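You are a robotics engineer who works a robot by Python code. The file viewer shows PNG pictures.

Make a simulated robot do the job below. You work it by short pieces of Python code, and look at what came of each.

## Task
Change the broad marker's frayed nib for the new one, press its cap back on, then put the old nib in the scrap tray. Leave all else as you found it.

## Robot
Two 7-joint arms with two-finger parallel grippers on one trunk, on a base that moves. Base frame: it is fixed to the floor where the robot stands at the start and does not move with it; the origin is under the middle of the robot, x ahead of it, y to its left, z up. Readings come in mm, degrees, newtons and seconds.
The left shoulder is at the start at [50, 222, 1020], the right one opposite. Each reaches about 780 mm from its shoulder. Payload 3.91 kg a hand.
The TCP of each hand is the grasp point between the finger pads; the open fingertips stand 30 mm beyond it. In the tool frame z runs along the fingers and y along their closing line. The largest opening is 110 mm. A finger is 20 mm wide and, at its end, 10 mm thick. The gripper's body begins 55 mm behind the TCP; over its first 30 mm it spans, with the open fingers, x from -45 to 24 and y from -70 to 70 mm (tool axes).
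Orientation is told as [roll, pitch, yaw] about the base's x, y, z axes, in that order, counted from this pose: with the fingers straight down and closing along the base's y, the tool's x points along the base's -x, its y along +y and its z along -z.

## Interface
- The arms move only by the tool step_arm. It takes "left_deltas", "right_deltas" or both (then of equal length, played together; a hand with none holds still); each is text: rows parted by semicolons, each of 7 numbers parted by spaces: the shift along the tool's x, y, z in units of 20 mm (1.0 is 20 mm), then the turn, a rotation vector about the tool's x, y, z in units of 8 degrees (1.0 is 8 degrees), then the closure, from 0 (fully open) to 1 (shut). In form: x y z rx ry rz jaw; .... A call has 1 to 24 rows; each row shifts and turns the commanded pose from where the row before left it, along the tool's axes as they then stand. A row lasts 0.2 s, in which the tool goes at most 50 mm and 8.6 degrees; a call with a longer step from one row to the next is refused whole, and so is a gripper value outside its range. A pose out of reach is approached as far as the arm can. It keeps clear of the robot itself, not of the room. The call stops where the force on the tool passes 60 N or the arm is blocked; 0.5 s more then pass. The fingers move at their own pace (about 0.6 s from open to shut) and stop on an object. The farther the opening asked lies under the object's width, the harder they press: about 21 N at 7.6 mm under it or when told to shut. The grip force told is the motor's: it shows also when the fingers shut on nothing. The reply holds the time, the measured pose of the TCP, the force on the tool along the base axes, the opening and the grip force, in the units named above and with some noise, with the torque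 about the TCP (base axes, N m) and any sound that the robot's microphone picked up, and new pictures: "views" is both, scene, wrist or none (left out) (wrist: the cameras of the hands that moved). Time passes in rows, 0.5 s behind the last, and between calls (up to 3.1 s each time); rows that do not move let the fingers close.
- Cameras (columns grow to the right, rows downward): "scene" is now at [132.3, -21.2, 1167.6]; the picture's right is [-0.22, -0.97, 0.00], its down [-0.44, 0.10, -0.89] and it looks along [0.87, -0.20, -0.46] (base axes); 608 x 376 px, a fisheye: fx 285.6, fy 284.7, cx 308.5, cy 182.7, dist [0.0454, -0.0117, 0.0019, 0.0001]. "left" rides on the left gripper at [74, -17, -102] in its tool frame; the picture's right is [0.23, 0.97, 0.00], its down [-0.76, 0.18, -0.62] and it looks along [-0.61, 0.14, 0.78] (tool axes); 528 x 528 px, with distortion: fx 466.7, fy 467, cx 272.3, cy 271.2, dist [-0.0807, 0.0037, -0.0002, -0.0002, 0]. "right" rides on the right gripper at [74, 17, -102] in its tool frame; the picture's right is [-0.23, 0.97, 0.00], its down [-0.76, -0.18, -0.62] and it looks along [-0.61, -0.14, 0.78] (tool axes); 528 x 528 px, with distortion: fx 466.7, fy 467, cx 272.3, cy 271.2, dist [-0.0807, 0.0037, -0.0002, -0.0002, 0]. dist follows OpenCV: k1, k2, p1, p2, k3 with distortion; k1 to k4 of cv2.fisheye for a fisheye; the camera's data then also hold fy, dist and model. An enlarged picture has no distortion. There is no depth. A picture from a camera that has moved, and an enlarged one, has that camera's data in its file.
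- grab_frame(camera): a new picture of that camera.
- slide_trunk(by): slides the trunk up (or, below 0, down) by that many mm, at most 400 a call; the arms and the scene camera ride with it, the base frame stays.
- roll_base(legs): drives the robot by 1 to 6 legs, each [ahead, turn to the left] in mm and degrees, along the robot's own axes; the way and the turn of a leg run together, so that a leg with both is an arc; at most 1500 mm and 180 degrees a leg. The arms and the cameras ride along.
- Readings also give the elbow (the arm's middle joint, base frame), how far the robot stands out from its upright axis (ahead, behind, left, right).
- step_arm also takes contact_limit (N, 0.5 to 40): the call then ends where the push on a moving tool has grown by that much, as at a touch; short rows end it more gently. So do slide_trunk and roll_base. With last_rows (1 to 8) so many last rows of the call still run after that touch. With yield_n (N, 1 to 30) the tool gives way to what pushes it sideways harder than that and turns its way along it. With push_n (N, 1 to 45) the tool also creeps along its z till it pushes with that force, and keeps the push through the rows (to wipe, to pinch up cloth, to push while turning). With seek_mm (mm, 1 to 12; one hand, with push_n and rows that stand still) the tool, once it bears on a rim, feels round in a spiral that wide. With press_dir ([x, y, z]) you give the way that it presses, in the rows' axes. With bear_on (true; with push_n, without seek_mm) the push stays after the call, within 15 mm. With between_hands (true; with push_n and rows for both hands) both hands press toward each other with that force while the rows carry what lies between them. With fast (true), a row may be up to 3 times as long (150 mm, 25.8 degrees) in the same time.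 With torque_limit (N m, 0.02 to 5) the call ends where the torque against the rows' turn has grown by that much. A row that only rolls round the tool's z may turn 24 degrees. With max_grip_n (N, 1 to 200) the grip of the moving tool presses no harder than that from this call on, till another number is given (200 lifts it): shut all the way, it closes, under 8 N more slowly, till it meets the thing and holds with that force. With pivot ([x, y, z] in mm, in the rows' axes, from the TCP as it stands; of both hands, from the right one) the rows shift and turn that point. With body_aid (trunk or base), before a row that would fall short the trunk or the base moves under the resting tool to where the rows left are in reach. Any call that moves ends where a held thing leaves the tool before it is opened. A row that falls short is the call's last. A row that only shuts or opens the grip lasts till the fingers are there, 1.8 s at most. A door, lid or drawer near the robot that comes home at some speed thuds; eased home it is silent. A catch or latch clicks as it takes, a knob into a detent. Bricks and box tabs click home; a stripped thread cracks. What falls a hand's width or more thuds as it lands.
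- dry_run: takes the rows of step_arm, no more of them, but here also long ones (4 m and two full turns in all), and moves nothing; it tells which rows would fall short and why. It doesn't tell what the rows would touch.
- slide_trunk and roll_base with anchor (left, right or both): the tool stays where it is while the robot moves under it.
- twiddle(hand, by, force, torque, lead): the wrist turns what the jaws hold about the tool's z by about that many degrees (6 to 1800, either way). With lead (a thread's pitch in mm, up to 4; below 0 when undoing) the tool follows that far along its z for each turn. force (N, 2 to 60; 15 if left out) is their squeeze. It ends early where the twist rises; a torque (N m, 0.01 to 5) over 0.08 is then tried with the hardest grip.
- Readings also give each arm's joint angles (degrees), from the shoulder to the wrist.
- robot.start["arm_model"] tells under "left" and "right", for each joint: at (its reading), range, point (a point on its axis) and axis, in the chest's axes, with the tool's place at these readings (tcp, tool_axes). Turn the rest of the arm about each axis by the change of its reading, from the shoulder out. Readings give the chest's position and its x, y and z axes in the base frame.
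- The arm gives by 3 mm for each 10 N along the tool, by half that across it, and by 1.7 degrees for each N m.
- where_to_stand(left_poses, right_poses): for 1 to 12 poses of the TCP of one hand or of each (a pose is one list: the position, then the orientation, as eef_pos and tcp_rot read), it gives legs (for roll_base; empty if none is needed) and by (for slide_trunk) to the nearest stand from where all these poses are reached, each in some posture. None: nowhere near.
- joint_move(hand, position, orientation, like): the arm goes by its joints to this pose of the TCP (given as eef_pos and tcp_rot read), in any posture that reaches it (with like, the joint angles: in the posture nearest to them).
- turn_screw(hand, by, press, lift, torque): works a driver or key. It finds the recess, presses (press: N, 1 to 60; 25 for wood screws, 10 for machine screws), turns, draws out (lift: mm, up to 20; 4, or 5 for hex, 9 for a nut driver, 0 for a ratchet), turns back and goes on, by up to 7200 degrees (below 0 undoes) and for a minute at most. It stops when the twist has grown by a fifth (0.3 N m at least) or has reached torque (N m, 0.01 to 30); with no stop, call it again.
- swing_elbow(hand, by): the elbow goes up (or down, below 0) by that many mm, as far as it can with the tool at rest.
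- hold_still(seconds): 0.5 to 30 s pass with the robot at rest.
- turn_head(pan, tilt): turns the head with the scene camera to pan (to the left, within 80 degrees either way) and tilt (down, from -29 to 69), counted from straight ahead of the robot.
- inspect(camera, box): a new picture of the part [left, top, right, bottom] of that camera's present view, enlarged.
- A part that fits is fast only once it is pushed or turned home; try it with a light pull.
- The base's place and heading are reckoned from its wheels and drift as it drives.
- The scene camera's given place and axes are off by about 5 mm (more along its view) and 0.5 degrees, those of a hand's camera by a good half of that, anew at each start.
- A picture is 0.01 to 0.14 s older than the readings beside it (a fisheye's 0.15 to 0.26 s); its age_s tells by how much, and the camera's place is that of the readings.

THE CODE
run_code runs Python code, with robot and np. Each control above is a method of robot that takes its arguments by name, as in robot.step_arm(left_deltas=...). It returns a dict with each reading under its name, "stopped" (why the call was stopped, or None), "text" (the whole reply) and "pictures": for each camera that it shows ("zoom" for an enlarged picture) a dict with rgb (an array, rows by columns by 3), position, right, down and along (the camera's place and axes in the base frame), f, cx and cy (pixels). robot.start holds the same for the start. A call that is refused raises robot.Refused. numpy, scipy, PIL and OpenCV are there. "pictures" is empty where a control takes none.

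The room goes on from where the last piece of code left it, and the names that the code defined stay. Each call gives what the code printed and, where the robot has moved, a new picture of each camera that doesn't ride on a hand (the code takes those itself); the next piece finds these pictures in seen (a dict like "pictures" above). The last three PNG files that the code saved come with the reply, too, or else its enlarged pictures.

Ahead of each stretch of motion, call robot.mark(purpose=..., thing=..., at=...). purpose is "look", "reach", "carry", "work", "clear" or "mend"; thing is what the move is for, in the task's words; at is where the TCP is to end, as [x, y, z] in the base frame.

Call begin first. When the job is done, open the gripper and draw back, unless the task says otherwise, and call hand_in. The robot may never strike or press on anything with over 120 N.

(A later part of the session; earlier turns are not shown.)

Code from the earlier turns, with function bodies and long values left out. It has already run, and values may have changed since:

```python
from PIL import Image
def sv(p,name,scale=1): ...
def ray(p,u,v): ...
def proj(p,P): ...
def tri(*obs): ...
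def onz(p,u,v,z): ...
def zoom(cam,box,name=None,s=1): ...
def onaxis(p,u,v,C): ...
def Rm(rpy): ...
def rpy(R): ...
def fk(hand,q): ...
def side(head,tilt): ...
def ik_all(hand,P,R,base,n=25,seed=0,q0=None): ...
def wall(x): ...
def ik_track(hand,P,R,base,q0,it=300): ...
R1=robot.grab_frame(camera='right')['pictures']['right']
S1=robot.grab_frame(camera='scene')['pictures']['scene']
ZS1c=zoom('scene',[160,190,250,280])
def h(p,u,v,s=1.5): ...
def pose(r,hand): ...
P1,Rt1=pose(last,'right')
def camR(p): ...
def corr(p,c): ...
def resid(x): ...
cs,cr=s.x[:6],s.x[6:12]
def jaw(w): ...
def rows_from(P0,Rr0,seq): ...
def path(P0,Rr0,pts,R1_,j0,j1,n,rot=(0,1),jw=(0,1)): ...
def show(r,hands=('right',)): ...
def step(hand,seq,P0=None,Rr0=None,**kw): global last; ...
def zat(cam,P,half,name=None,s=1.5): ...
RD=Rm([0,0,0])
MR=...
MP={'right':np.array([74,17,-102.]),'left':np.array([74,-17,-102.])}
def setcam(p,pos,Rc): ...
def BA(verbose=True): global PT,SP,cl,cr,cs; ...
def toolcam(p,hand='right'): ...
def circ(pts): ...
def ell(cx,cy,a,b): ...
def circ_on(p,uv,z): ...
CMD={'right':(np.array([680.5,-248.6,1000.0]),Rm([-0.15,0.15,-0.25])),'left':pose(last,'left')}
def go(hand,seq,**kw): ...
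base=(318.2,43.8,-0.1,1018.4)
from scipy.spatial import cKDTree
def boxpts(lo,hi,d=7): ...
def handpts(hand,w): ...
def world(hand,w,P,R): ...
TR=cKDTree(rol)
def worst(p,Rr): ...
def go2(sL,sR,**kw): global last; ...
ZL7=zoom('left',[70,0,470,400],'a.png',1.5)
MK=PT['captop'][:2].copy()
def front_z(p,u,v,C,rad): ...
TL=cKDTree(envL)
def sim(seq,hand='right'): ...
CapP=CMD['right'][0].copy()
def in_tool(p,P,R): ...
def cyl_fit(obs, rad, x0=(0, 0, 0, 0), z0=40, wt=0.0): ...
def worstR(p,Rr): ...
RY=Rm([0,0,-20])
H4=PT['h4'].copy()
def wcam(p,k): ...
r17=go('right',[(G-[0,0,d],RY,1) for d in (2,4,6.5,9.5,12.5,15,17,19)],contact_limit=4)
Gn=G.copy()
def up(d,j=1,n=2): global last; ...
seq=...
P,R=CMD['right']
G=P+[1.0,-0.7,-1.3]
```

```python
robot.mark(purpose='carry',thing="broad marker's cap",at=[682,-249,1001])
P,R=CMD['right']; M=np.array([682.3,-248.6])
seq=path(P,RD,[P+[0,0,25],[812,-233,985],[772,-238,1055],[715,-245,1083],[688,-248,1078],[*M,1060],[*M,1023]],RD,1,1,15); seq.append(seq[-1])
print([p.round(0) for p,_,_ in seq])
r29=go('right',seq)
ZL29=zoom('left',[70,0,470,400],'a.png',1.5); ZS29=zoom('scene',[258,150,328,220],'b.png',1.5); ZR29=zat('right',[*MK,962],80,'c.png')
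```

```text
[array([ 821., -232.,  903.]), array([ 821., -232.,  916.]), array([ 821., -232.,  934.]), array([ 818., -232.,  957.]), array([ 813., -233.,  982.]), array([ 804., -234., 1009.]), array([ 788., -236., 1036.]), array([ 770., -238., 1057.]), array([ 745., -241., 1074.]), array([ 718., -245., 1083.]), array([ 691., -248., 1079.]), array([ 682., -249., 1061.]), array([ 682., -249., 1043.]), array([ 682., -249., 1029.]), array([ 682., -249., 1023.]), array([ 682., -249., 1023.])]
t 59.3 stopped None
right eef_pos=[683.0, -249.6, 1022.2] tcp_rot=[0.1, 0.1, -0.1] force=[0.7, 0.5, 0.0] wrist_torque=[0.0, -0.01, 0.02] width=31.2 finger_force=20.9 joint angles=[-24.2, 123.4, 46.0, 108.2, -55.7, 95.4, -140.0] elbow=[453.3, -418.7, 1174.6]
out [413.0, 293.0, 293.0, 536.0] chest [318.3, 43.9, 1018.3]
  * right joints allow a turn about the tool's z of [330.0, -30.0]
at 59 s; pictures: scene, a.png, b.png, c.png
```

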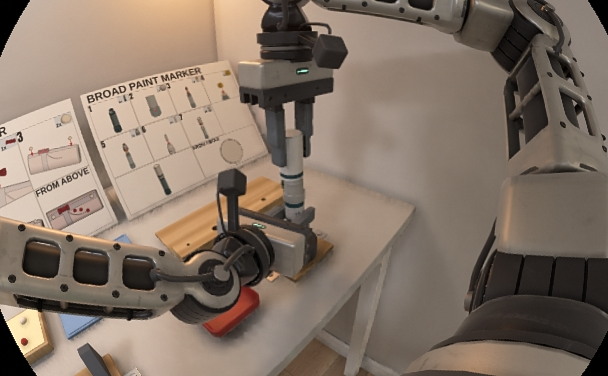

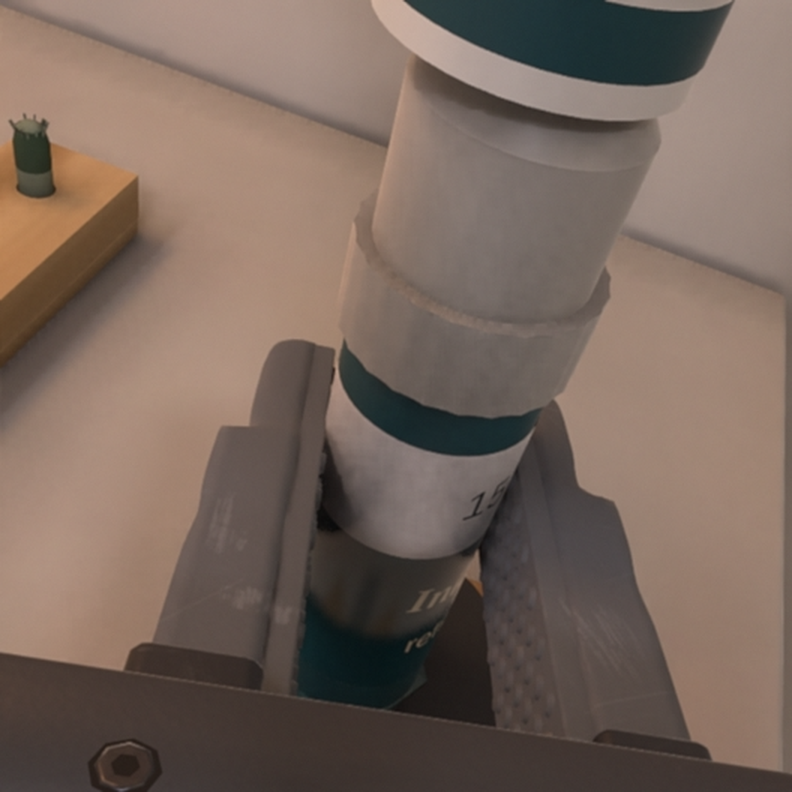

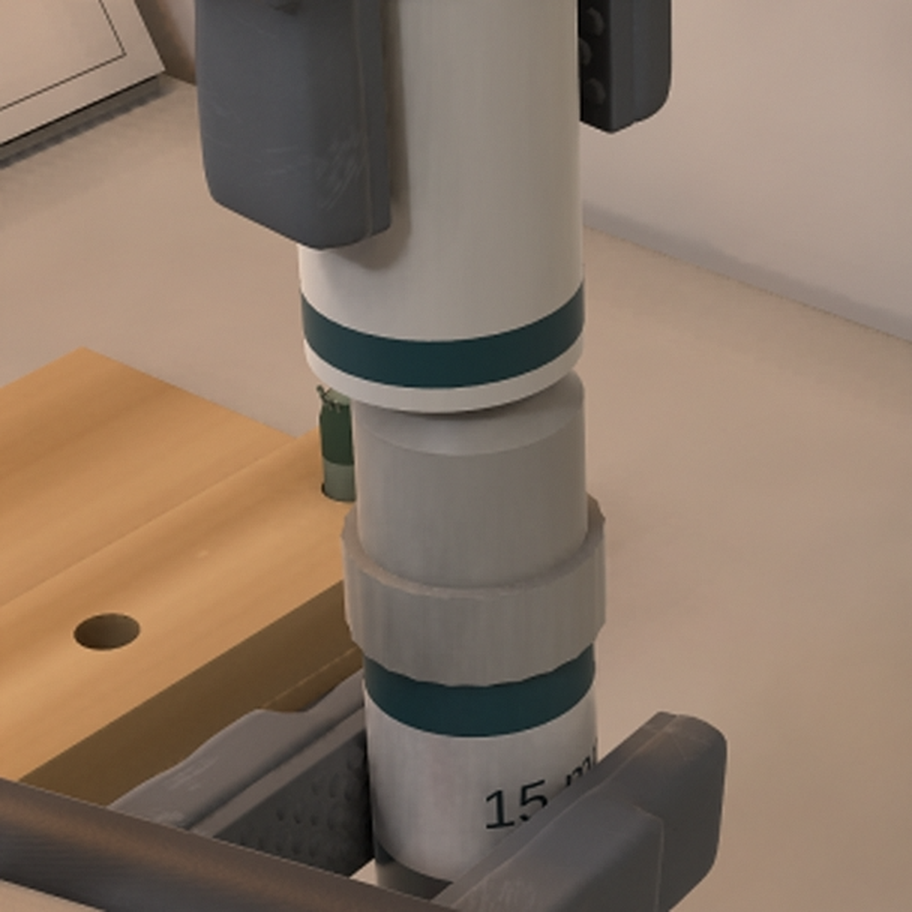

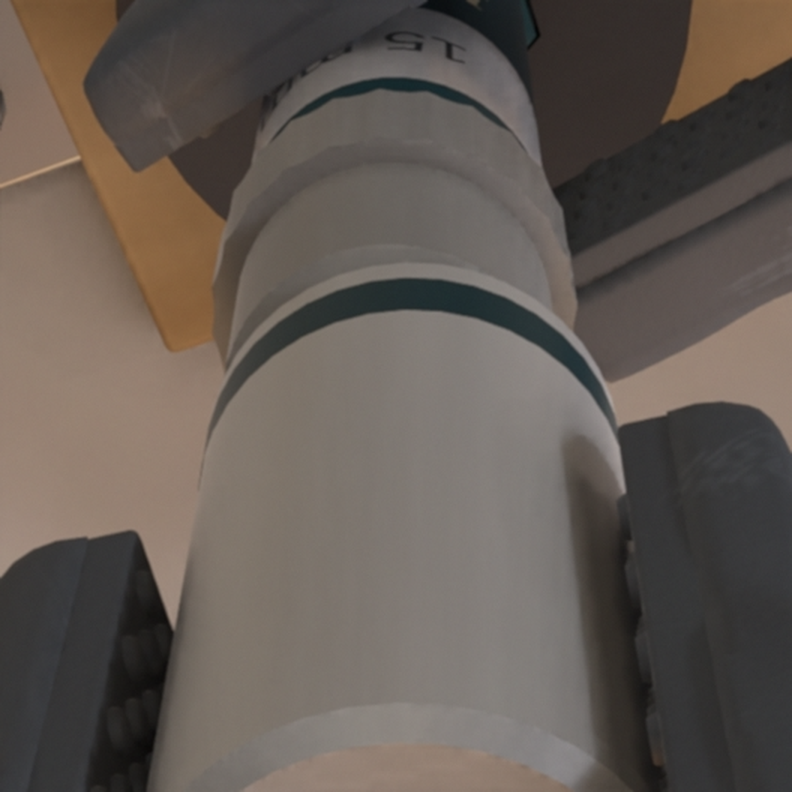

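```python
r29=last=robot.hold_still(seconds=0.5); show(r29)
ZL29=zoom('left',[200,0,480,280],'a.png',1.5); ZS29=zoom('scene',[258,150,328,220],'b.png',1.5); ZR29=zat('right',[*MK,962],80,'c.png')
```

```text
t 59.8 stopped None
right eef_pos=[682.8, -249.6, 1022.5] tcp_rot=[0.1, 0.1, -0.1] force=[0.1, -1.3, -1.0] wrist_torque=[-0.02, -0.01, -0.02] width=31.2 finger_force=20.3 joint angles=[-24.2, 123.4, 46.0, 108.2, -55.6, 95.5, -140.0] elbow=[453.3, -418.7, 1174.6]
out [413.0, 293.0, 293.0, 536.0] chest [318.2, 43.9, 1018.3]
  * left_mean force [0.37, 0.57, 0.16]
  * right_mean force [-0.37, -0.26, 0.06]
at 60 s; pictures: scene, a.png, b.png, c.png
```

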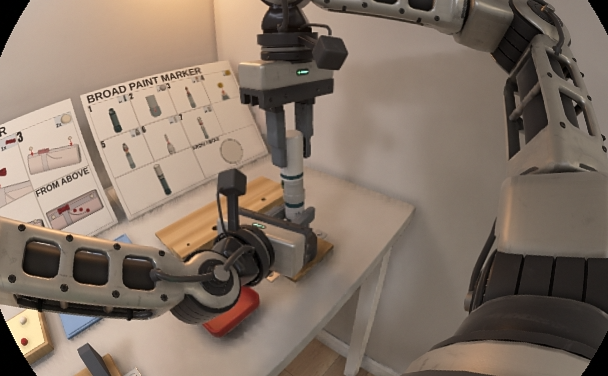

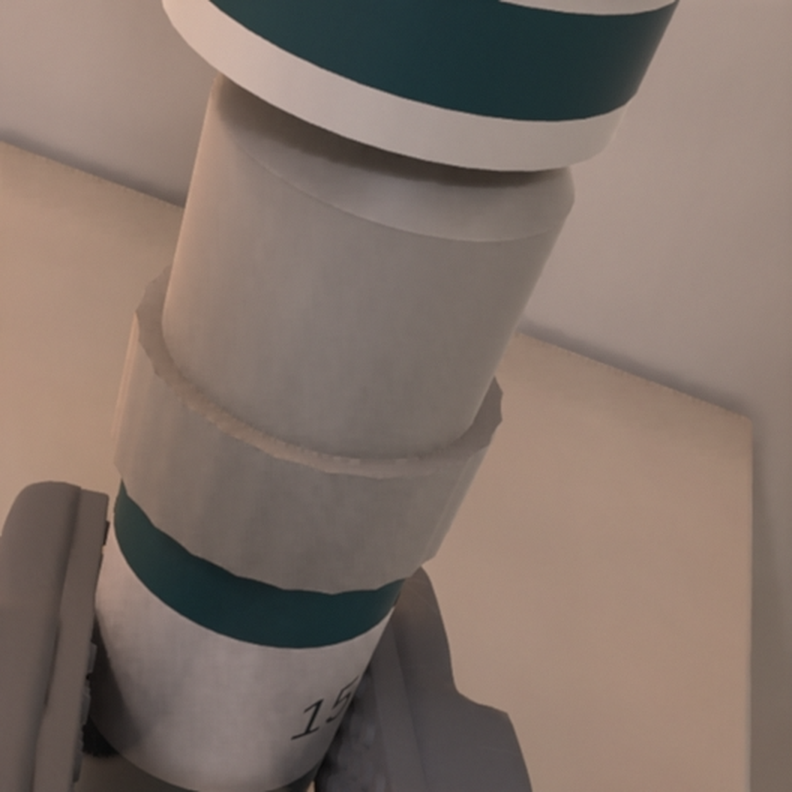

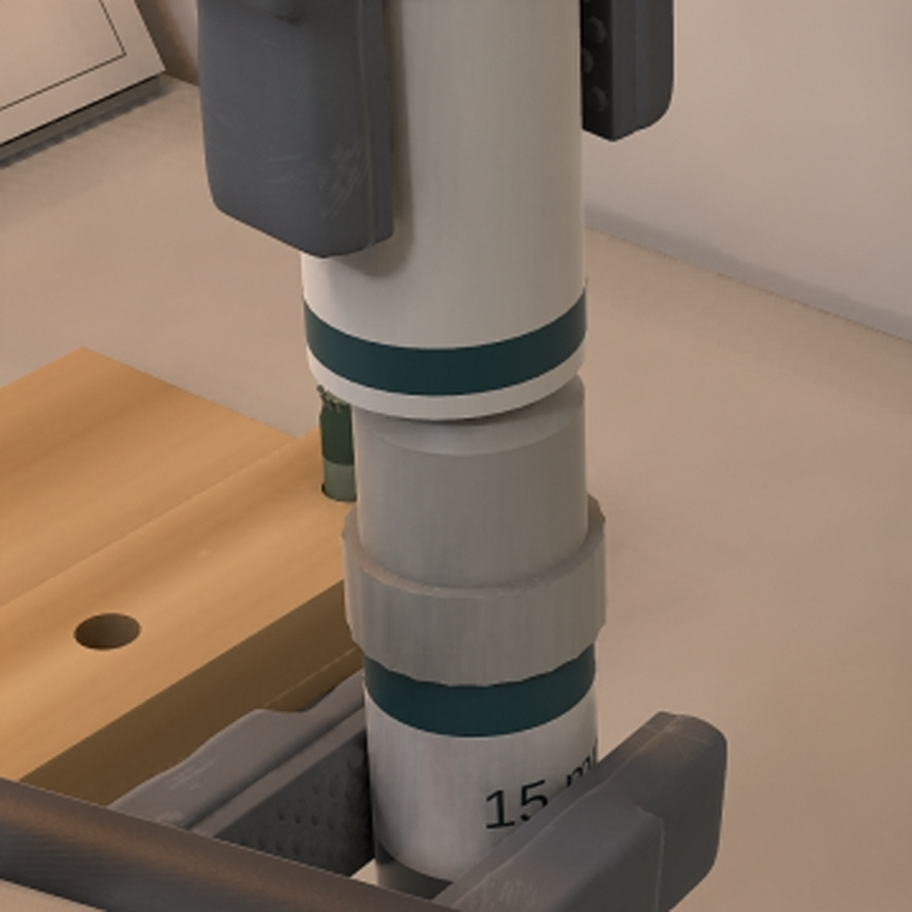

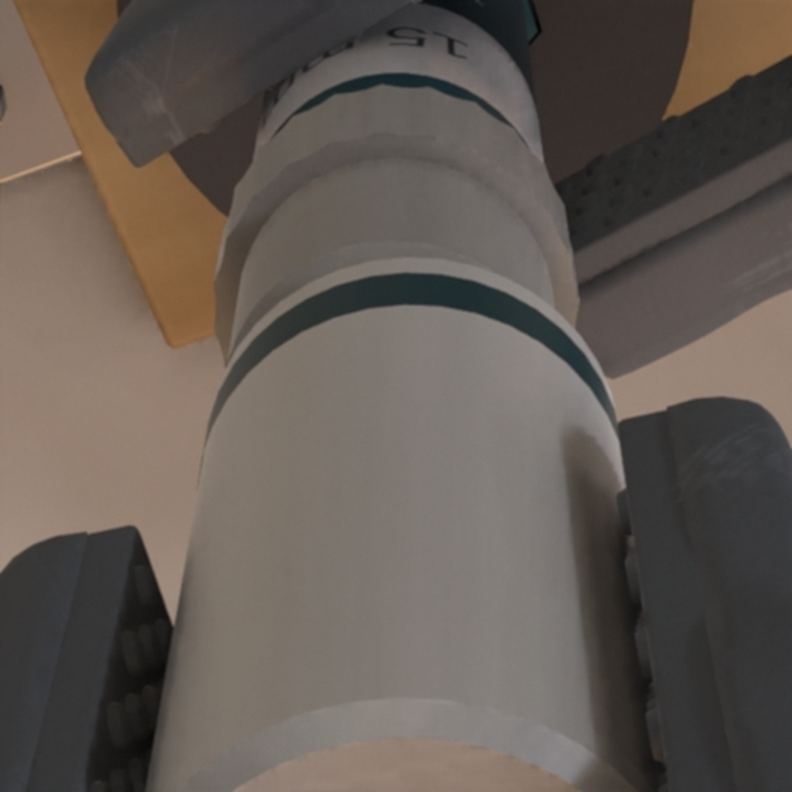

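```python
def rcam(p,r,hd):
    P,R=pose(r,hd); return corr(setcam(p,P+R@MP[hd],R@MR[hd]),cr if hd=='right' else cl)
A=[];b=[]
for cam,cap,nose in ((corr(ZS29,cs),[(303,265),(585,255)],[(358,540),(588,525)]),(rcam(ZR29,r29,'right'),[(190,540),(624,475)],[(236,305),(552,292)]),(rcam(ZL29,r29,'left'),[(163,2),(616,128)],[(172,265),(503,365)])):
    oc=[onaxis(*h(cam,*uv),MK)[1] for uv in cap]; on=[onaxis(*h(cam,*uv),MK)[1] for uv in nose]
    d=MK-cam['position'][:2]; d/=np.linalg.norm(d); A.append([-d[1],d[0]]); b.append(np.mean(oc)-np.mean(on)); print(np.round(oc,2),np.round(on,2),A[-1],b[-1])
off=np.linalg.lstsq(np.array(A),np.array(b),rcond=None); print(off)
```

```text
[ 17.81 -13.72] [ 13.59 -13.41] [np.float64(0.6556989798505393), np.float64(0.7550224154440462)] 1.956091957393312
[-14.63  15.99] [-14.19  12.27] [np.float64(0.2534003890657995), np.float64(0.9673614850826456)] 1.6403868831718622
[ 17.75 -13.52] [ 13.6  -13.27] [np.float64(0.9858613844024788), np.float64(0.16756291577800797)] 1.9514764249284289
(array([1.74, 1.18]), array([0.01]), np.int32(2), array([1.55, 0.77]))
at 60 s; pictures: none, as the robot has not moved
```

```python
robot.mark(purpose='work',thing="broad marker's cap",at=[681,-250,1000])
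P,R=CMD['right']; G=P+[-1.4,-1.0,0]; Gc=G.copy()
r30=go('right',[(G-[0,0,d],RD,1) for d in (0.5,3,6,9.5,13,16,18.5,20.5)],contact_limit=5)
ZL30=zoom('left',[70,0,470,400],'a.png',1.5)
```

```text
t 61.9 stopped None
right eef_pos=[680.2, -249.5, 1001.1] tcp_rot=[0.1, 0.2, -0.1] force=[0.3, 0.5, 0.5] wrist_torque=[-0.01, -0.01, 0.0] width=31.2 finger_force=20.7 joint angles=[-26.1, 121.0, 46.0, 111.2, -58.3, 93.7, -138.7] elbow=[455.5, -424.0, 1160.8]
out [411.0, 293.0, 293.0, 543.0] chest [318.2, 43.8, 1018.8]
  * right joints allow a turn about the tool's z of [330.0, -30.0]
at 62 s; pictures: scene, a.png
```

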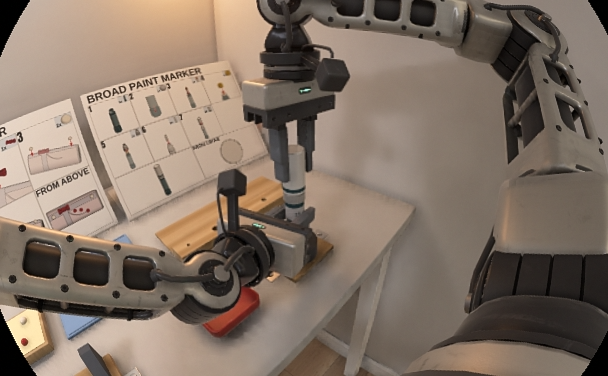

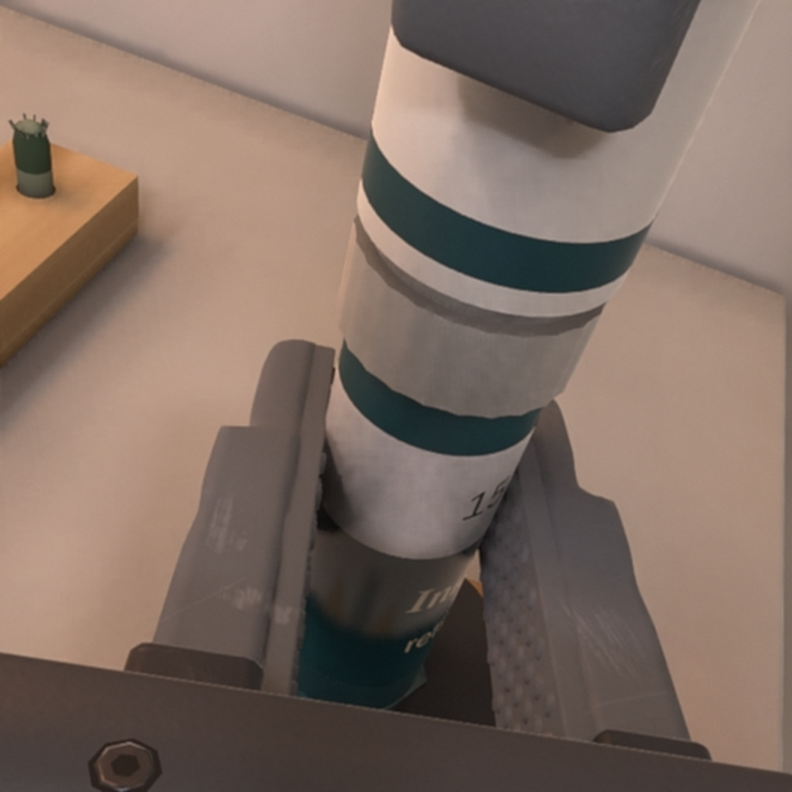

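```python
r31=last=robot.step_arm(right_deltas='; '.join(['0 0 0 0 0 0 1']*4),push_n=20); show(r31)
ZL31=zoom('left',[70,0,470,400],'a.png',1.5)
Image.fromarray(np.hstack([ZL7['rgb'][60:340,190:470],ZL31['rgb'][60:340,190:470]])).resize((1400,700),Image.LANCZOS).save('b.png')
```

```text
t 63.0 stopped None
right eef_pos=[680.3, -249.8, 997.5] tcp_rot=[-0.1, -0.3, -0.1] force=[-1.0, -1.9, 19.8] wrist_torque=[-0.08, 0.09, -0.03] width=31.2 finger_force=20.9 joint angles=[-26.2, 120.8, 45.8, 111.8, -59.0, 93.0, -138.4] elbow=[454.8, -425.8, 1160.8]
out [409.0, 293.0, 293.0, 543.0] chest [317.5, 44.1, 1020.2]
  * left_mean force [1.33, -0.38, -1.28]
  * right_mean force [-0.45, -0.23, 13.17]
  * right joints allow a turn about the tool's z of [330.0, -30.0]
  * heard snap
at 63 s; pictures: scene, a.png, b.png
```

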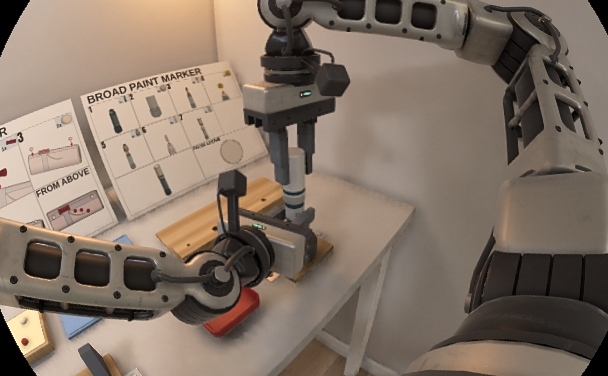

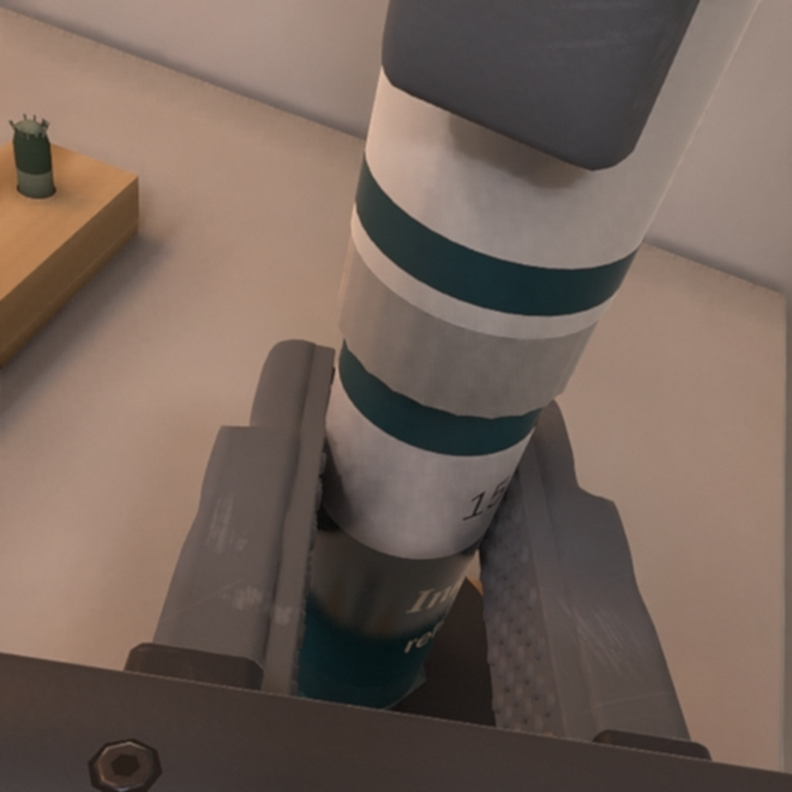

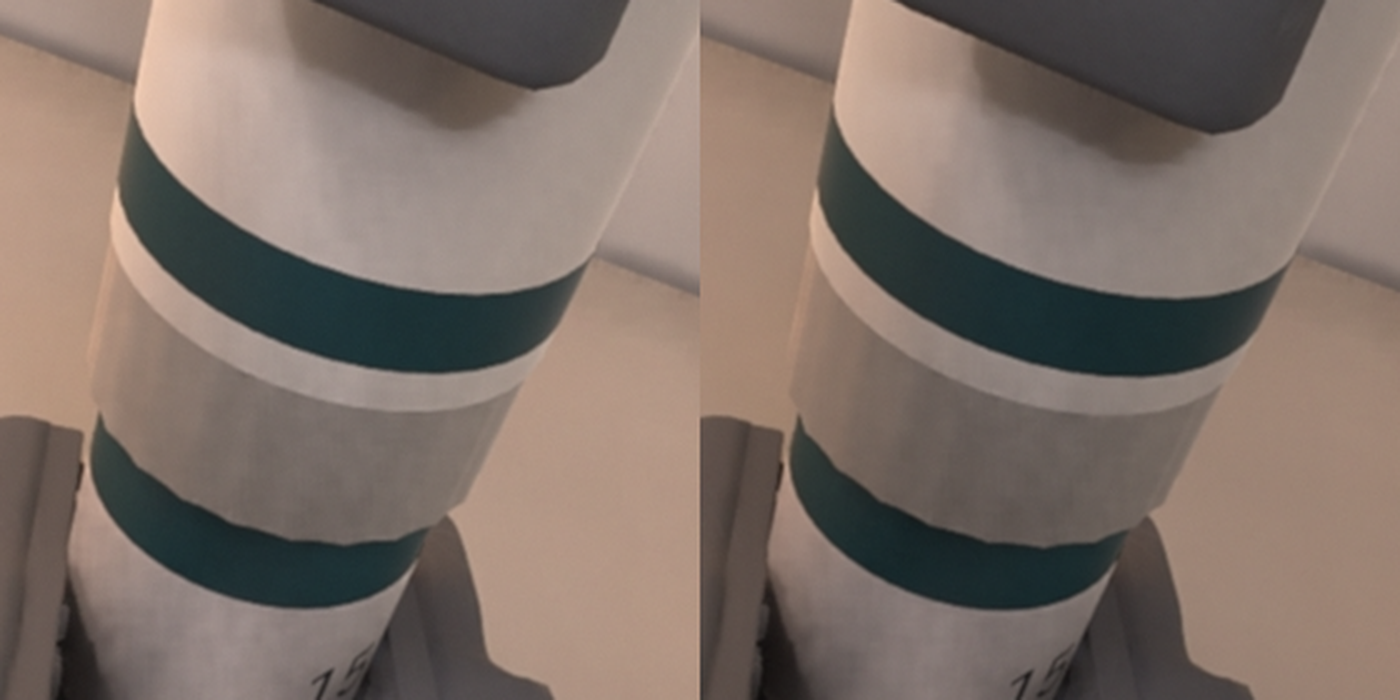

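```python
last=r=robot.step_arm(right_deltas='0 0 -0.2 0 0 0 1; 0 0 -0.2 0 0 0 1; 0 0 -0.13 0 0 0 1; 0 0 0 0 0 0 1; 0 0 0 0 0 0 1; 0 0 0 0 0 0 1'); show(r,('right','left'))
f=r['right_mean force'][2]
if f>-1.3: r=up(max(f,0)*0.5+1.8,n=3)
ZL32=zoom('left',[70,0,470,400],'a.png',1.5)
```

```text
t 64.3 stopped None
right eef_pos=[681.0, -250.5, 998.7] tcp_rot=[0.2, -0.1, -0.1] force=[1.4, 1.9, 0.2] wrist_torque=[0.08, -0.14, -0.04] width=31.2 finger_force=21.2 joint angles=[-26.0, 120.7, 45.6, 111.7, -58.7, 93.1, -138.6] elbow=[452.4, -429.0, 1159.4]
left eef_pos=[679.4, -240.7, 905.2] tcp_rot=[-2.1, 77.7, 108.4] force=[-1.0, -1.7, 0.6] wrist_torque=[0.14, -0.04, 0.05] width=26.6 finger_force=20.7 joint angles=[108.4, -14.4, -118.8, 96.1, -12.6, -35.4, -48.0] elbow=[639.4, 173.8, 1096.2]
out [410.0, 293.0, 293.0, 544.0] chest [317.6, 43.8, 1020.0]
  * left_mean force [-0.53, -0.84, -0.11]
  * right_mean force [1.99, 1.56, 0.14]
  * right joints allow a turn about the tool's z of [330.0, -30.0]
65.2 [680.6, -250.3, 999.8] [1.95, 1.73, -3.63] [1.2, 1.1, -4.5] L [678.9, -240.3, 906.3] [-1.38, -0.81, 2.84] None None
at 65 s; pictures: scene, a.png
```

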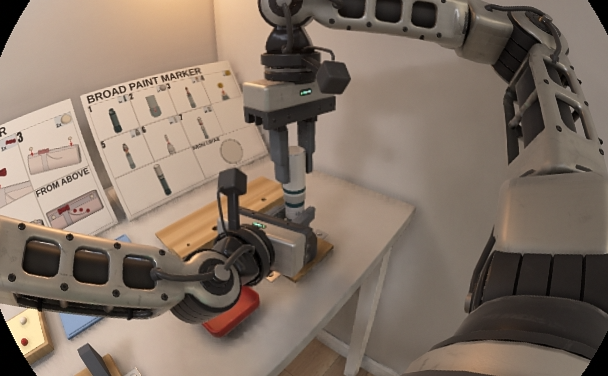

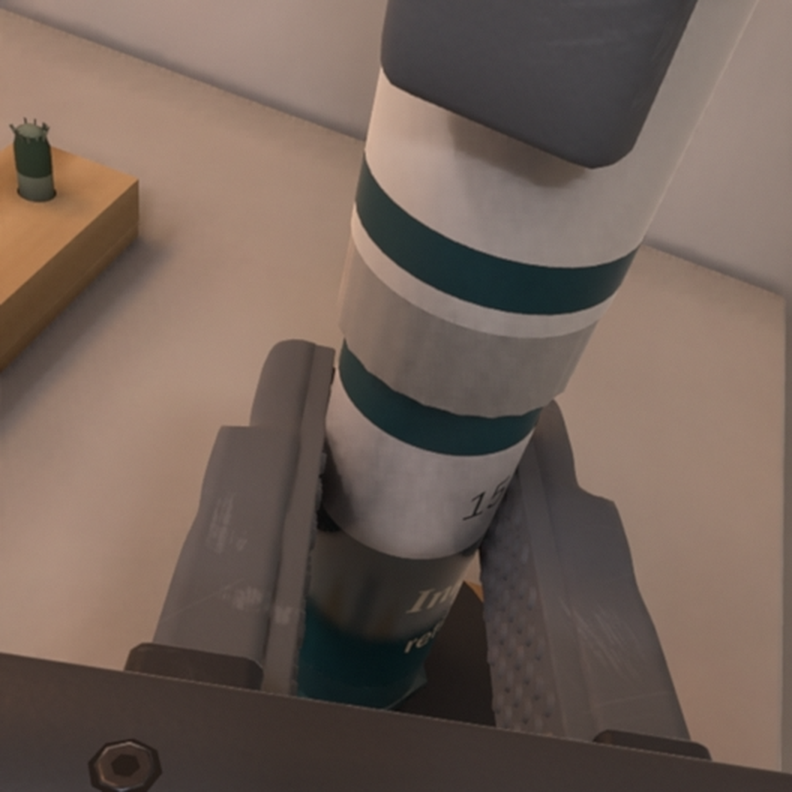

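```python
cS=corr(S1,cs)
print(tri(h(corr(ZS1c,cs),677,735),h(rcam(R1,{'right_eef_pos':P1,'right_tcp_rot':rpy(Rt1)},'right'),603,52)))
cor=np.array([onz(*h(cS,u,v,2),841) for u,v in ((366,601),(452,540),(520,597),(437,668))]); print(cor,cor.mean(0))
TRAY=cor.mean(0)[:2]
PR=np.r_[Gc[:2],1001.0]; PLc,RLc=CMD['left']
O=np.array([835.3,-354.3])
sR=path(PR,RD,[PR+[0,0,25],PR+[2,0,48],[730,-255,1062],[795,-285,1030],[828,-338,965],[*O,915],[*O,876]],RY,jaw(46),jaw(24),15,rot=(0.2,0.9),jw=(0.3,0.8)); sR.append(sR[-1])
ELp=np.array([690,-10,1095.])
sL=path(PLc,RLc,[PLc-30*RLc[:,2],PLc-60*RLc[:,2]+[0,0,3],[660,-105,1000],ELp],RLc,jaw(60),jaw(60),13); sL+= [sL[-1]]*3
envM=np.r_[boxpts([666,-266,830],[698,-234,1008]),boxpts([648,-283,825],[716,-215,857])]; TL=cKDTree(envM)
q=np.array(last['left_joint angles'])
for (p,Rr,j),(p2,R2,j2) in zip(sL,sR):
    q,e,er=ik_track('left',p,Rr,base,q); print(p.round(0),q.round(0),e.round(0),round(er,1),'rollers',round(TR.query(e)[0]-70),'hands',round(cKDTree(world('right',110*(1-j2),p2,R2)).query(world('left',60,p,Rr))[0].min()),p2.round(0),worstR(p2,R2))
print(robot.dry_run(left_deltas=rows_from(PLc,RLc,sL),right_deltas=rows_from(PR,RD,sR))['text'])
```

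```text
(array([ 717.18, -136.4 ,  840.7 ]), [0.69, 0.69])
[[ 706.63  -57.51  841.  ]
 [ 716.29 -136.58  841.  ]
 [ 639.62 -142.69  841.  ]
 [ 629.3   -69.1   841.  ]] [ 672.96 -101.47  841.  ]
[ 675. -232.  907.] [ 109.  -13. -119.   99.  -13.  -36.  -48.] [ 643.  184. 1102.] 0.2 rollers 162 hands 35 [ 681. -250. 1008.] 16
[ 670. -217.  910.] [ 110.  -10. -119.  103.  -13.  -38.  -48.] [ 644.  195. 1108.] 0.0 rollers 154 hands 52 [ 681. -250. 1023.] 18
[ 661. -196.  916.] [ 112.   -7. -119.  109.  -13.  -40.  -48.] [ 645.  212. 1118.] 0.1 rollers 144 hands 78 [ 682. -250. 1045.] 23
[ 658. -173.  927.] [ 114.   -3. -119.  114.  -13.  -41.  -48.] [ 643.  234. 1130.] 0.2 rollers 133 hands 98 [ 697. -251. 1057.] 30
[ 658. -151.  947.] [ 117.    2. -118.  119.  -12.  -39.  -48.] [ 637.  260. 1147.] 0.0 rollers 124 hands 96 [ 730. -255. 1062.] 42
[ 659. -128.  973.] [ 122.    8. -117.  123.  -11.  -36.  -48.] [ 626.  288. 1168.] 0.1 rollers 122 hands 105 [ 759. -264. 1055.] 49
[ 660. -105. 1000.] [ 126.   13. -117.  126.  -10.  -32.  -47.] [ 610.  318. 1185.] 0.1 rollers 123 hands 138 [ 787. -279. 1037.] 54
[ 663.  -82. 1023.] [ 130.   19. -117.  128.   -9.  -27.  -47.] [ 594.  347. 1197.] 0.0 rollers 124 hands 155 [ 805. -296. 1018.] 54
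[ 669.  -61. 1044.] [ 133.   25. -117.  129.   -8.  -22.  -46.] [ 576.  375. 1203.] 0.0 rollers 126 hands 177 [ 818. -318.  995.] 52
[ 676.  -42. 1063.] [ 136.   30. -117.  129.   -8.  -16.  -46.] [ 561.  398. 1205.] 0.0 rollers 127 hands 205 [ 827. -336.  969.] 48
[ 682.  -26. 1079.] [ 138.   33. -117.  128.   -8.  -11.  -46.] [ 548.  414. 1205.] 0.1 rollers 127 hands 228 [ 833. -348.  943.] 46
[ 688.  -15. 1090.] [ 139.   36. -118.  127.   -8.   -8.  -46.] [ 540.  425. 1204.] 0.0 rollers 127 hands 244 [ 835. -354.  918.] 43
[ 690.  -10. 1095.] [ 140.   37. -118.  126.   -8.   -6.  -46.] [ 536.  430. 1203.] 0.1 rollers 127 hands 252 [ 835. -354.  898.] 41
[ 690.  -10. 1095.] [ 140.   37. -118.  126.   -8.   -6.  -46.] [ 536.  430. 1203.] 0.1 rollers 127 hands 255 [ 835. -354.  883.] 39
[ 690.  -10. 1095.] [ 140.   37. -118.  126.   -8.   -6.  -46.] [ 536.  430. 1203.] 0.1 rollers 127 hands 257 [ 835. -354.  876.] 39
[ 690.  -10. 1095.] [ 140.   37. -118.  126.   -8.   -6.  -46.] [ 536.  430. 1203.] 0.1 rollers 127 hands 257 [ 835. -354.  876.] 39
every row is in reach
at 65 s; pictures: scene
```

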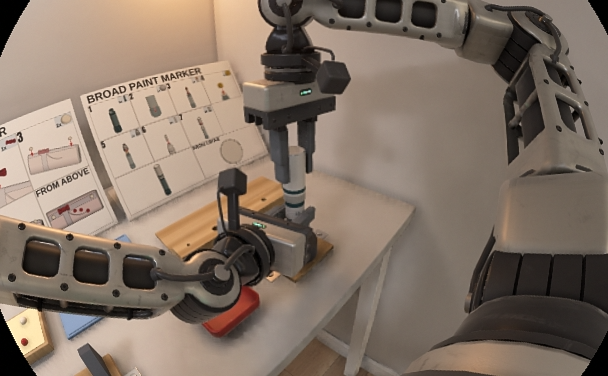

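```python
ELp=np.array([715,45,1095.])
sL=path(PLc,RLc,[PLc-30*RLc[:,2],PLc-60*RLc[:,2]+[0,0,3],[665,-95,1000],ELp],RLc,jaw(60),jaw(60),13); sL+= [sL[-1]]*3
q=np.array(last['left_joint angles'])
for p,Rr,j in sL[:13]:
    q,e,er=ik_track('left',p,Rr,base,q); print(p.round(0),q.round(0),e.round(0),round(er,1),'rollers',round(TR.query(e)[0]-70))
TL=cKDTree(np.r_[envM,world('left',60,ELp,RLc)])
def traypath(O3,tilt=35):
    RT=Rm([0,tilt,-20]); foot=np.r_[TRAY-14*np.array([0.94,-0.34]),836]; E=foot-49*RT[:,2]
    return RT,E,path(O3,RY,[O3+[0,0,22],O3+[-4,12,48],[800,-245,945],[740,-140,925],E+[4,-2,18],E],RT,1,1,14,rot=(0.2,0.9))
RT,E,sT=traypath(np.r_[O,875]); print(RT[:,2],E)
q=np.array(r17['right_joint angles'])
for p,Rr,j in sT:
    q,e,er=ik_track('right',p,Rr,base,q); W=world('right',10,p,Rr); print(p.round(0),q.round(0),e.round(0),round(er,1),'env',round(TL.query(W)[0].min()),'low',W[:,2].min().round())
print(robot.dry_run(right_deltas=rows_from(PR,RD,sR[2:15:2]+sT+[(E-[0,0,10],RT,1)]))['text'])
print(robot.dry_run(left_deltas=rows_from(PLc,RLc,sL),right_deltas=rows_from(PR,RD,sR))['text'])
```

```text
[ 675. -231.  907.] [ 109.  -12. -119.   99.  -13.  -37.  -48.] [ 643.  184. 1102.] 0.3 rollers 161
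[ 668. -214.  911.] [ 110.  -10. -119.  104.  -13.  -38.  -48.] [ 644.  198. 1110.] 0.0 rollers 152
[ 658. -190.  918.] [ 112.   -6. -119.  111.  -13.  -41.  -48.] [ 644.  217. 1121.] 0.2 rollers 141
[ 658. -165.  933.] [ 115.   -1. -119.  116.  -13.  -40.  -48.] [ 642.  244. 1135.] 0.0 rollers 128
[ 660. -138.  957.] [ 119.    5. -118.  121.  -12.  -38.  -48.] [ 633.  275. 1155.] 0.1 rollers 120
[ 663. -111.  986.] [ 124.   12. -117.  125.  -11.  -34.  -47.] [ 619.  310. 1175.] 0.2 rollers 117
[ 667.  -82. 1010.] [ 128.   19. -117.  128.  -11.  -28.  -47.] [ 601.  347. 1187.] 0.2 rollers 115
[ 674.  -52. 1032.] [ 131.   27. -118.  129.  -11.  -22.  -46.] [ 581.  384. 1191.] 0.1 rollers 114
[ 684.  -24. 1052.] [ 134.   34. -118.  129.  -12.  -15.  -46.] [ 562.  416. 1189.] 0.1 rollers 111
[ 694.    1. 1069.] [ 135.   39. -119.  128.  -13.   -7.  -46.] [ 545.  441. 1183.] 0.0 rollers 106
[ 704.   22. 1082.] [ 136.   44. -119.  127.  -13.   -1.  -47.] [ 532.  459. 1176.] 0.3 rollers 101
[ 711.   38. 1091.] [ 137.   47. -119.  125.  -13.    3.  -47.] [ 524.  470. 1170.] 0.0 rollers 97
[ 715.   45. 1095.] [ 137.   48. -118.  124.  -14.    5.  -47.] [ 520.  475. 1168.] 0.2 rollers 96
[-0.54  0.2  -0.82] [ 686.21 -106.32  876.14]
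[ 835. -354.  883.] [ -57.  133.   43.   70.  -62.   78. -150.] [ 553. -389. 1121.] 0.0 env 52 low 853.0
[ 835. -354.  900.] [ -55.  133.   43.   69.  -61.   81. -150.] [ 551. -387. 1127.] 0.0 env 52 low 870.0
[ 832. -344.  922.] [ -53.  134.   43.   71.  -61.   83. -148.] [ 547. -385. 1137.] 0.1 env 45 low 892.0
[ 826. -323.  932.] [ -51.  134.   44.   73.  -60.   84. -145.] [ 546. -382. 1145.] 0.1 env 37 low 902.0
[ 816. -291.  940.] [ -51.  137.   45.   74.  -56.   88. -142.] [ 554. -371. 1151.] 0.1 env 39 low 910.0
[ 804. -255.  945.] [ -51.  140.   46.   75.  -51.   91. -138.] [ 562. -358. 1156.] 0.2 env 48 low 913.0
[ 790. -221.  944.] [ -53.  143.   48.   77.  -47.   92. -135.] [ 571. -348. 1157.] 0.1 env 61 low 912.0
[ 773. -187.  939.] [ -54.  145.   49.   79.  -42.   93. -131.] [ 579. -338. 1157.] 0.2 env 48 low 907.0
[ 754. -157.  931.] [ -56.  146.   51.   82.  -39.   93. -127.] [ 586. -332. 1151.] 0.2 env 36 low 900.0
[ 735. -135.  923.] [ -58.  146.   54.   85.  -37.   93. -123.] [ 591. -332. 1143.] 0.0 env 36 low 892.0
[ 710. -119.  911.] [ -59.  145.   54.   90.  -35.   91. -120.] [ 592. -334. 1138.] 0.0 env 42 low 881.0
[ 693. -110.  898.] [ -60.  145.   54.   94.  -34.   88. -119.] [ 593. -337. 1134.] 0.1 env 45 low 868.0
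[ 687. -107.  885.] [ -61.  145.   53.   95.  -35.   86. -118.] [ 595. -337. 1129.] 0.0 env 46 low 854.0
[ 686. -106.  876.] [ -62.  145.   53.   96.  -36.   84. -119.] [ 596. -337. 1126.] 0.1 env 44 low 846.0
every row is in reach
every row is in reach
at 65 s; pictures: scene
```

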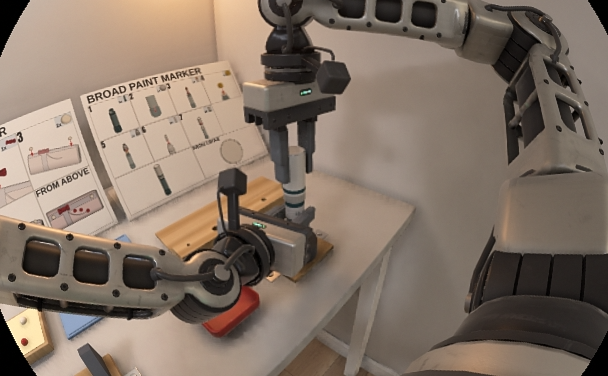

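```python
CMD['right']=(PR,RD)
robot.mark(purpose='clear',thing='broad marker',at=[681,-250,1000])
r=go2([(PLc,RLc,1),(PLc,RLc,jaw(60))],[(PR-[0,0,1.5],RD,jaw(46)),(PR-[0,0,1.5],RD,jaw(46))])
if r['left_width']>50 and r['right_width']>42:
    robot.mark(purpose='reach',thing='old nib',at=[835,-354,875])
    r33=go2(sL,sR)
    ZR33=zat('right',[*H4[:2],853],65,'a.png'); ZS33=zoom('scene',[230,135,370,285],'b.png',1.5)
```

```text
t 65.9 stopped None
left eef_pos=[679.6, -241.0, 904.1] tcp_rot=[-1.7, 77.8, 108.8] force=[0.3, -0.2, 0.3] wrist_torque=[-0.01, 0.04, 0.02] width=59.9 finger_force=0.0 joint angles=[108.3, -14.4, -118.7, 96.1, -12.7, -35.4, -47.9] elbow=[640.9, 177.1, 1101.0]
right eef_pos=[680.0, -251.0, 1001.0] tcp_rot=[0.2, -0.1, -0.1] force=[0.0, 0.4, 0.0] wrist_torque=[0.02, 0.0, 0.01] width=46.4 finger_force=0.1 joint angles=[-25.8, 120.7, 45.6, 111.6, -58.6, 93.4, -138.7] elbow=[454.0, -426.6, 1161.7]
out [410.0, 293.0, 293.0, 544.0] chest [317.5, 43.7, 1020.0]
  * left joints allow a turn about the tool's z of [30.0, -230.0]
  * right joints allow a turn about the tool's z of [330.0, -30.0]
t 69.3 stopped None
left eef_pos=[714.3, 43.8, 1096.4] tcp_rot=[-1.7, 77.8, 108.8] force=[-0.4, -0.6, 0.3] wrist_torque=[0.02, 0.02, -0.01] width=59.9 finger_force=0.1 joint angles=[137.8, 47.2, -118.9, 124.3, -12.9, 4.5, -47.6] elbow=[516.5, 471.1, 1169.7]
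right eef_pos=[834.0, -354.4, 876.0] tcp_rot=[-0.1, 0.5, -20.1] force=[0.4, 0.3, 0.0] wrist_torque=[0.0, 0.03, 0.0] width=24.1 finger_force=0.0 joint angles=[-56.9, 132.8, 40.6, 70.3, -60.6, 77.2, -149.8] elbow=[554.7, -389.7, 1122.4]
out [564.0, 293.0, 498.0, 503.0] chest [317.6, 43.7, 1019.8]
  * left joints allow a turn about the tool's z of [180.0, -300.0]
  * right joints allow a turn about the tool's z of [330.0, -20.0]
at 69 s; pictures: scene, a.png, b.png
```

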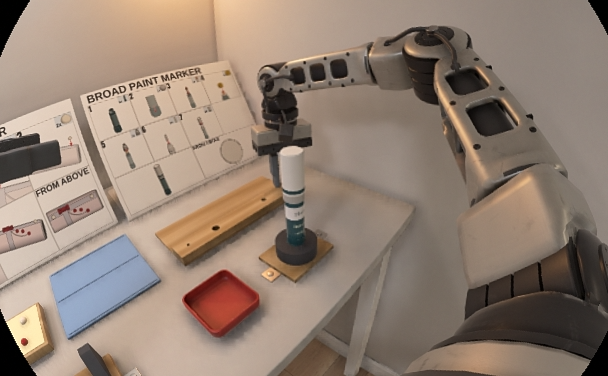

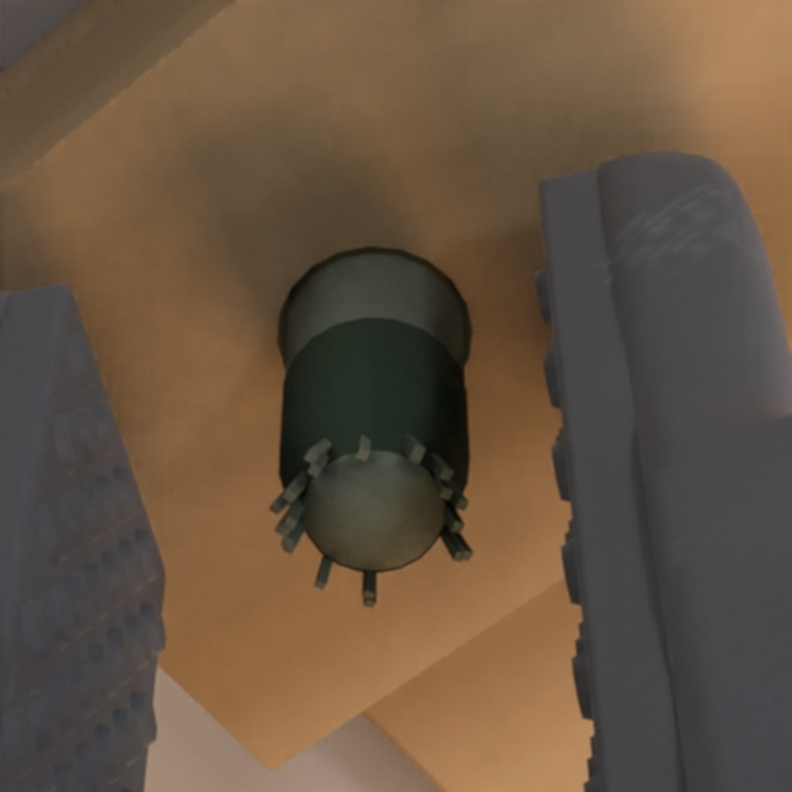

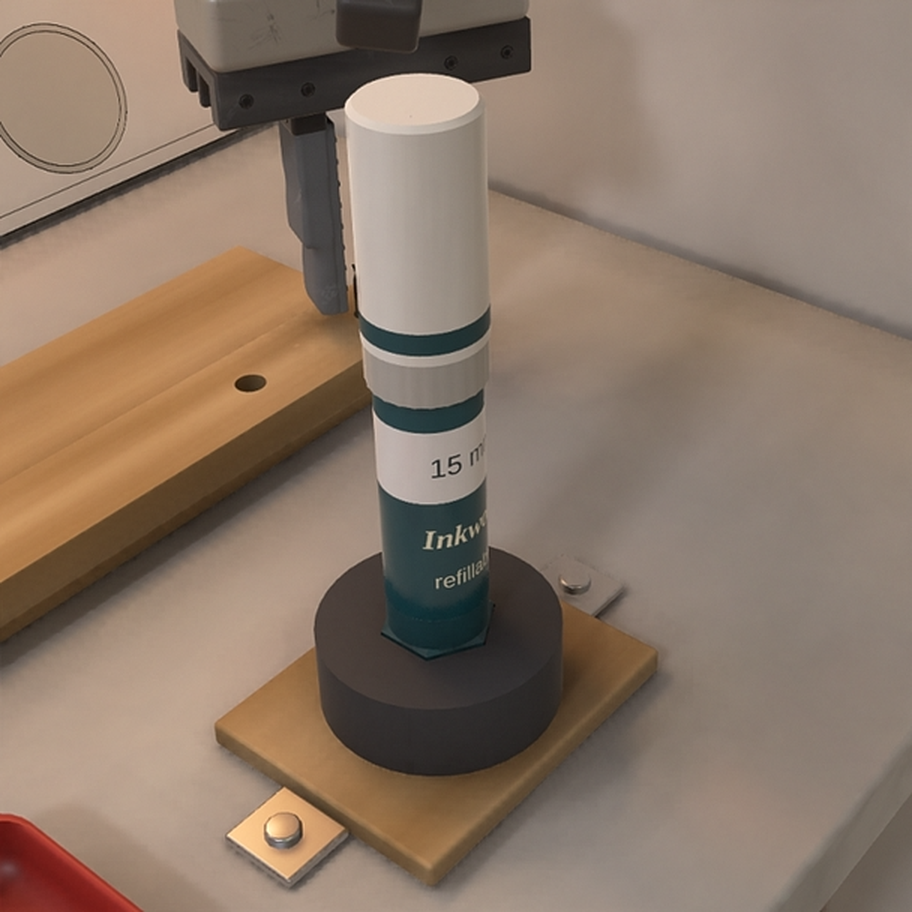

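```python
t33=toolcam(ZR33); c,rad=circ_on(t33,[(277,330),(473,330),(375,247),(304,273),(445,273),(285,370),(465,368)],35.3); print(c,rad)
P,R=CMD['right']; d=RY@np.r_[c*np.array([0.5,0.7]),0]; G=P+d; print(d)
r34=go('right',[(G,RY,jaw(18)),(G,RY,1),(G,RY,1)])
ZR34=zat('right',[*H4[:2],853],65,'a.png')
```

```text
[0.2  1.73] 5.483965061037785
[0.32 1.17 0.  ]
t 70.1 stopped None
right eef_pos=[835.0, -354.7, 876.7] tcp_rot=[-0.1, 0.5, -20.1] force=[0.0, 0.1, 0.7] wrist_torque=[-0.02, -0.02, -0.03] width=8.7 finger_force=21.0 joint angles=[-57.0, 133.0, 40.6, 70.2, -60.6, 77.2, -149.8] elbow=[555.1, -388.2, 1122.1]
out [565.0, 293.0, 498.0, 502.0] chest [317.5, 43.7, 1019.8]
  * left_mean force [-0.26, 0.34, 0.08]
  * right_mean force [0.08, -0.21, -0.25]
  * right joints allow a turn about the tool's z of [330.0, -20.0]
at 70 s; pictures: scene, a.png
```

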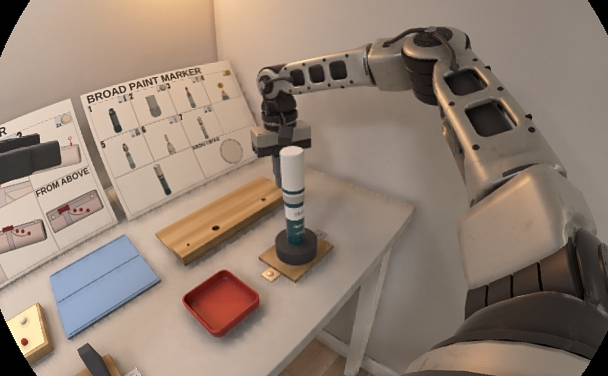

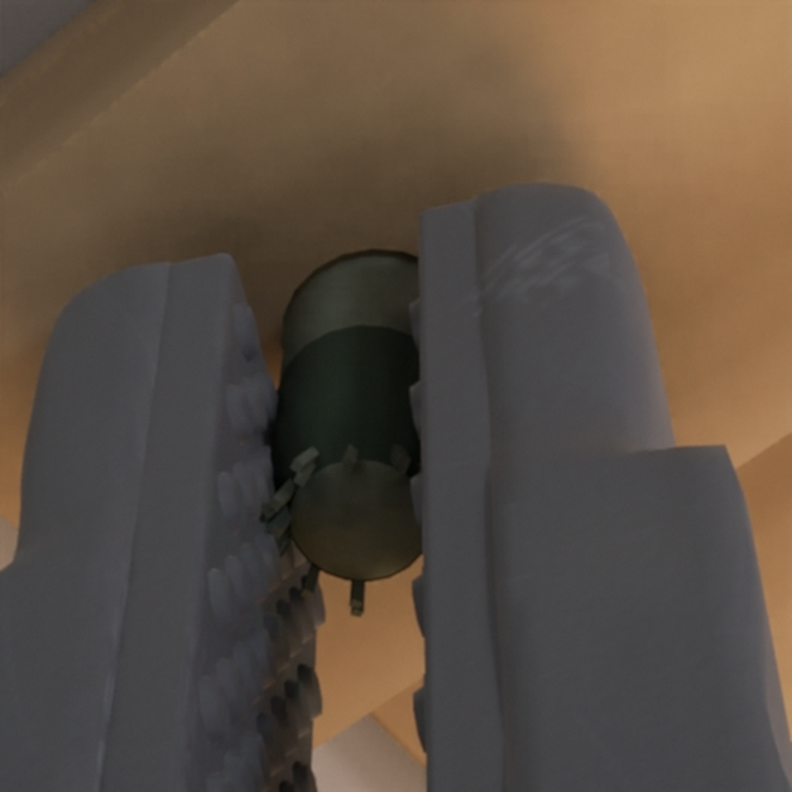

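```python
P,R=CMD['right']; RT,E,sT=traypath(P+[0,0,4]); sT=[(P+[0,0,4],RY,1)]+sT
robot.mark(purpose='carry',thing='old nib',at=[float(v) for v in E-[0,0,7]])
r35=go('right',sT)
ZR35=zoom('right',[90,0,450,360],'a.png',1.5); ZS35=zoom('scene',[170,245,275,350],'b.png',1.5)
```

```text
t 73.5 stopped None
right eef_pos=[686.8, -103.8, 878.5] tcp_rot=[-0.1, 35.3, -19.9] force=[0.9, 0.1, 0.0] wrist_torque=[0.03, -0.01, -0.02] width=8.8 finger_force=20.8 joint angles=[-60.5, 146.3, 50.2, 95.2, -33.3, 83.6, -120.3] elbow=[596.6, -332.5, 1136.2]
out [531.0, 293.0, 498.0, 449.0] chest [317.9, 43.6, 1020.3]
  * right joints allow a turn about the tool's z of [290.0, -50.0]
at 74 s; pictures: scene, a.png, b.png
```

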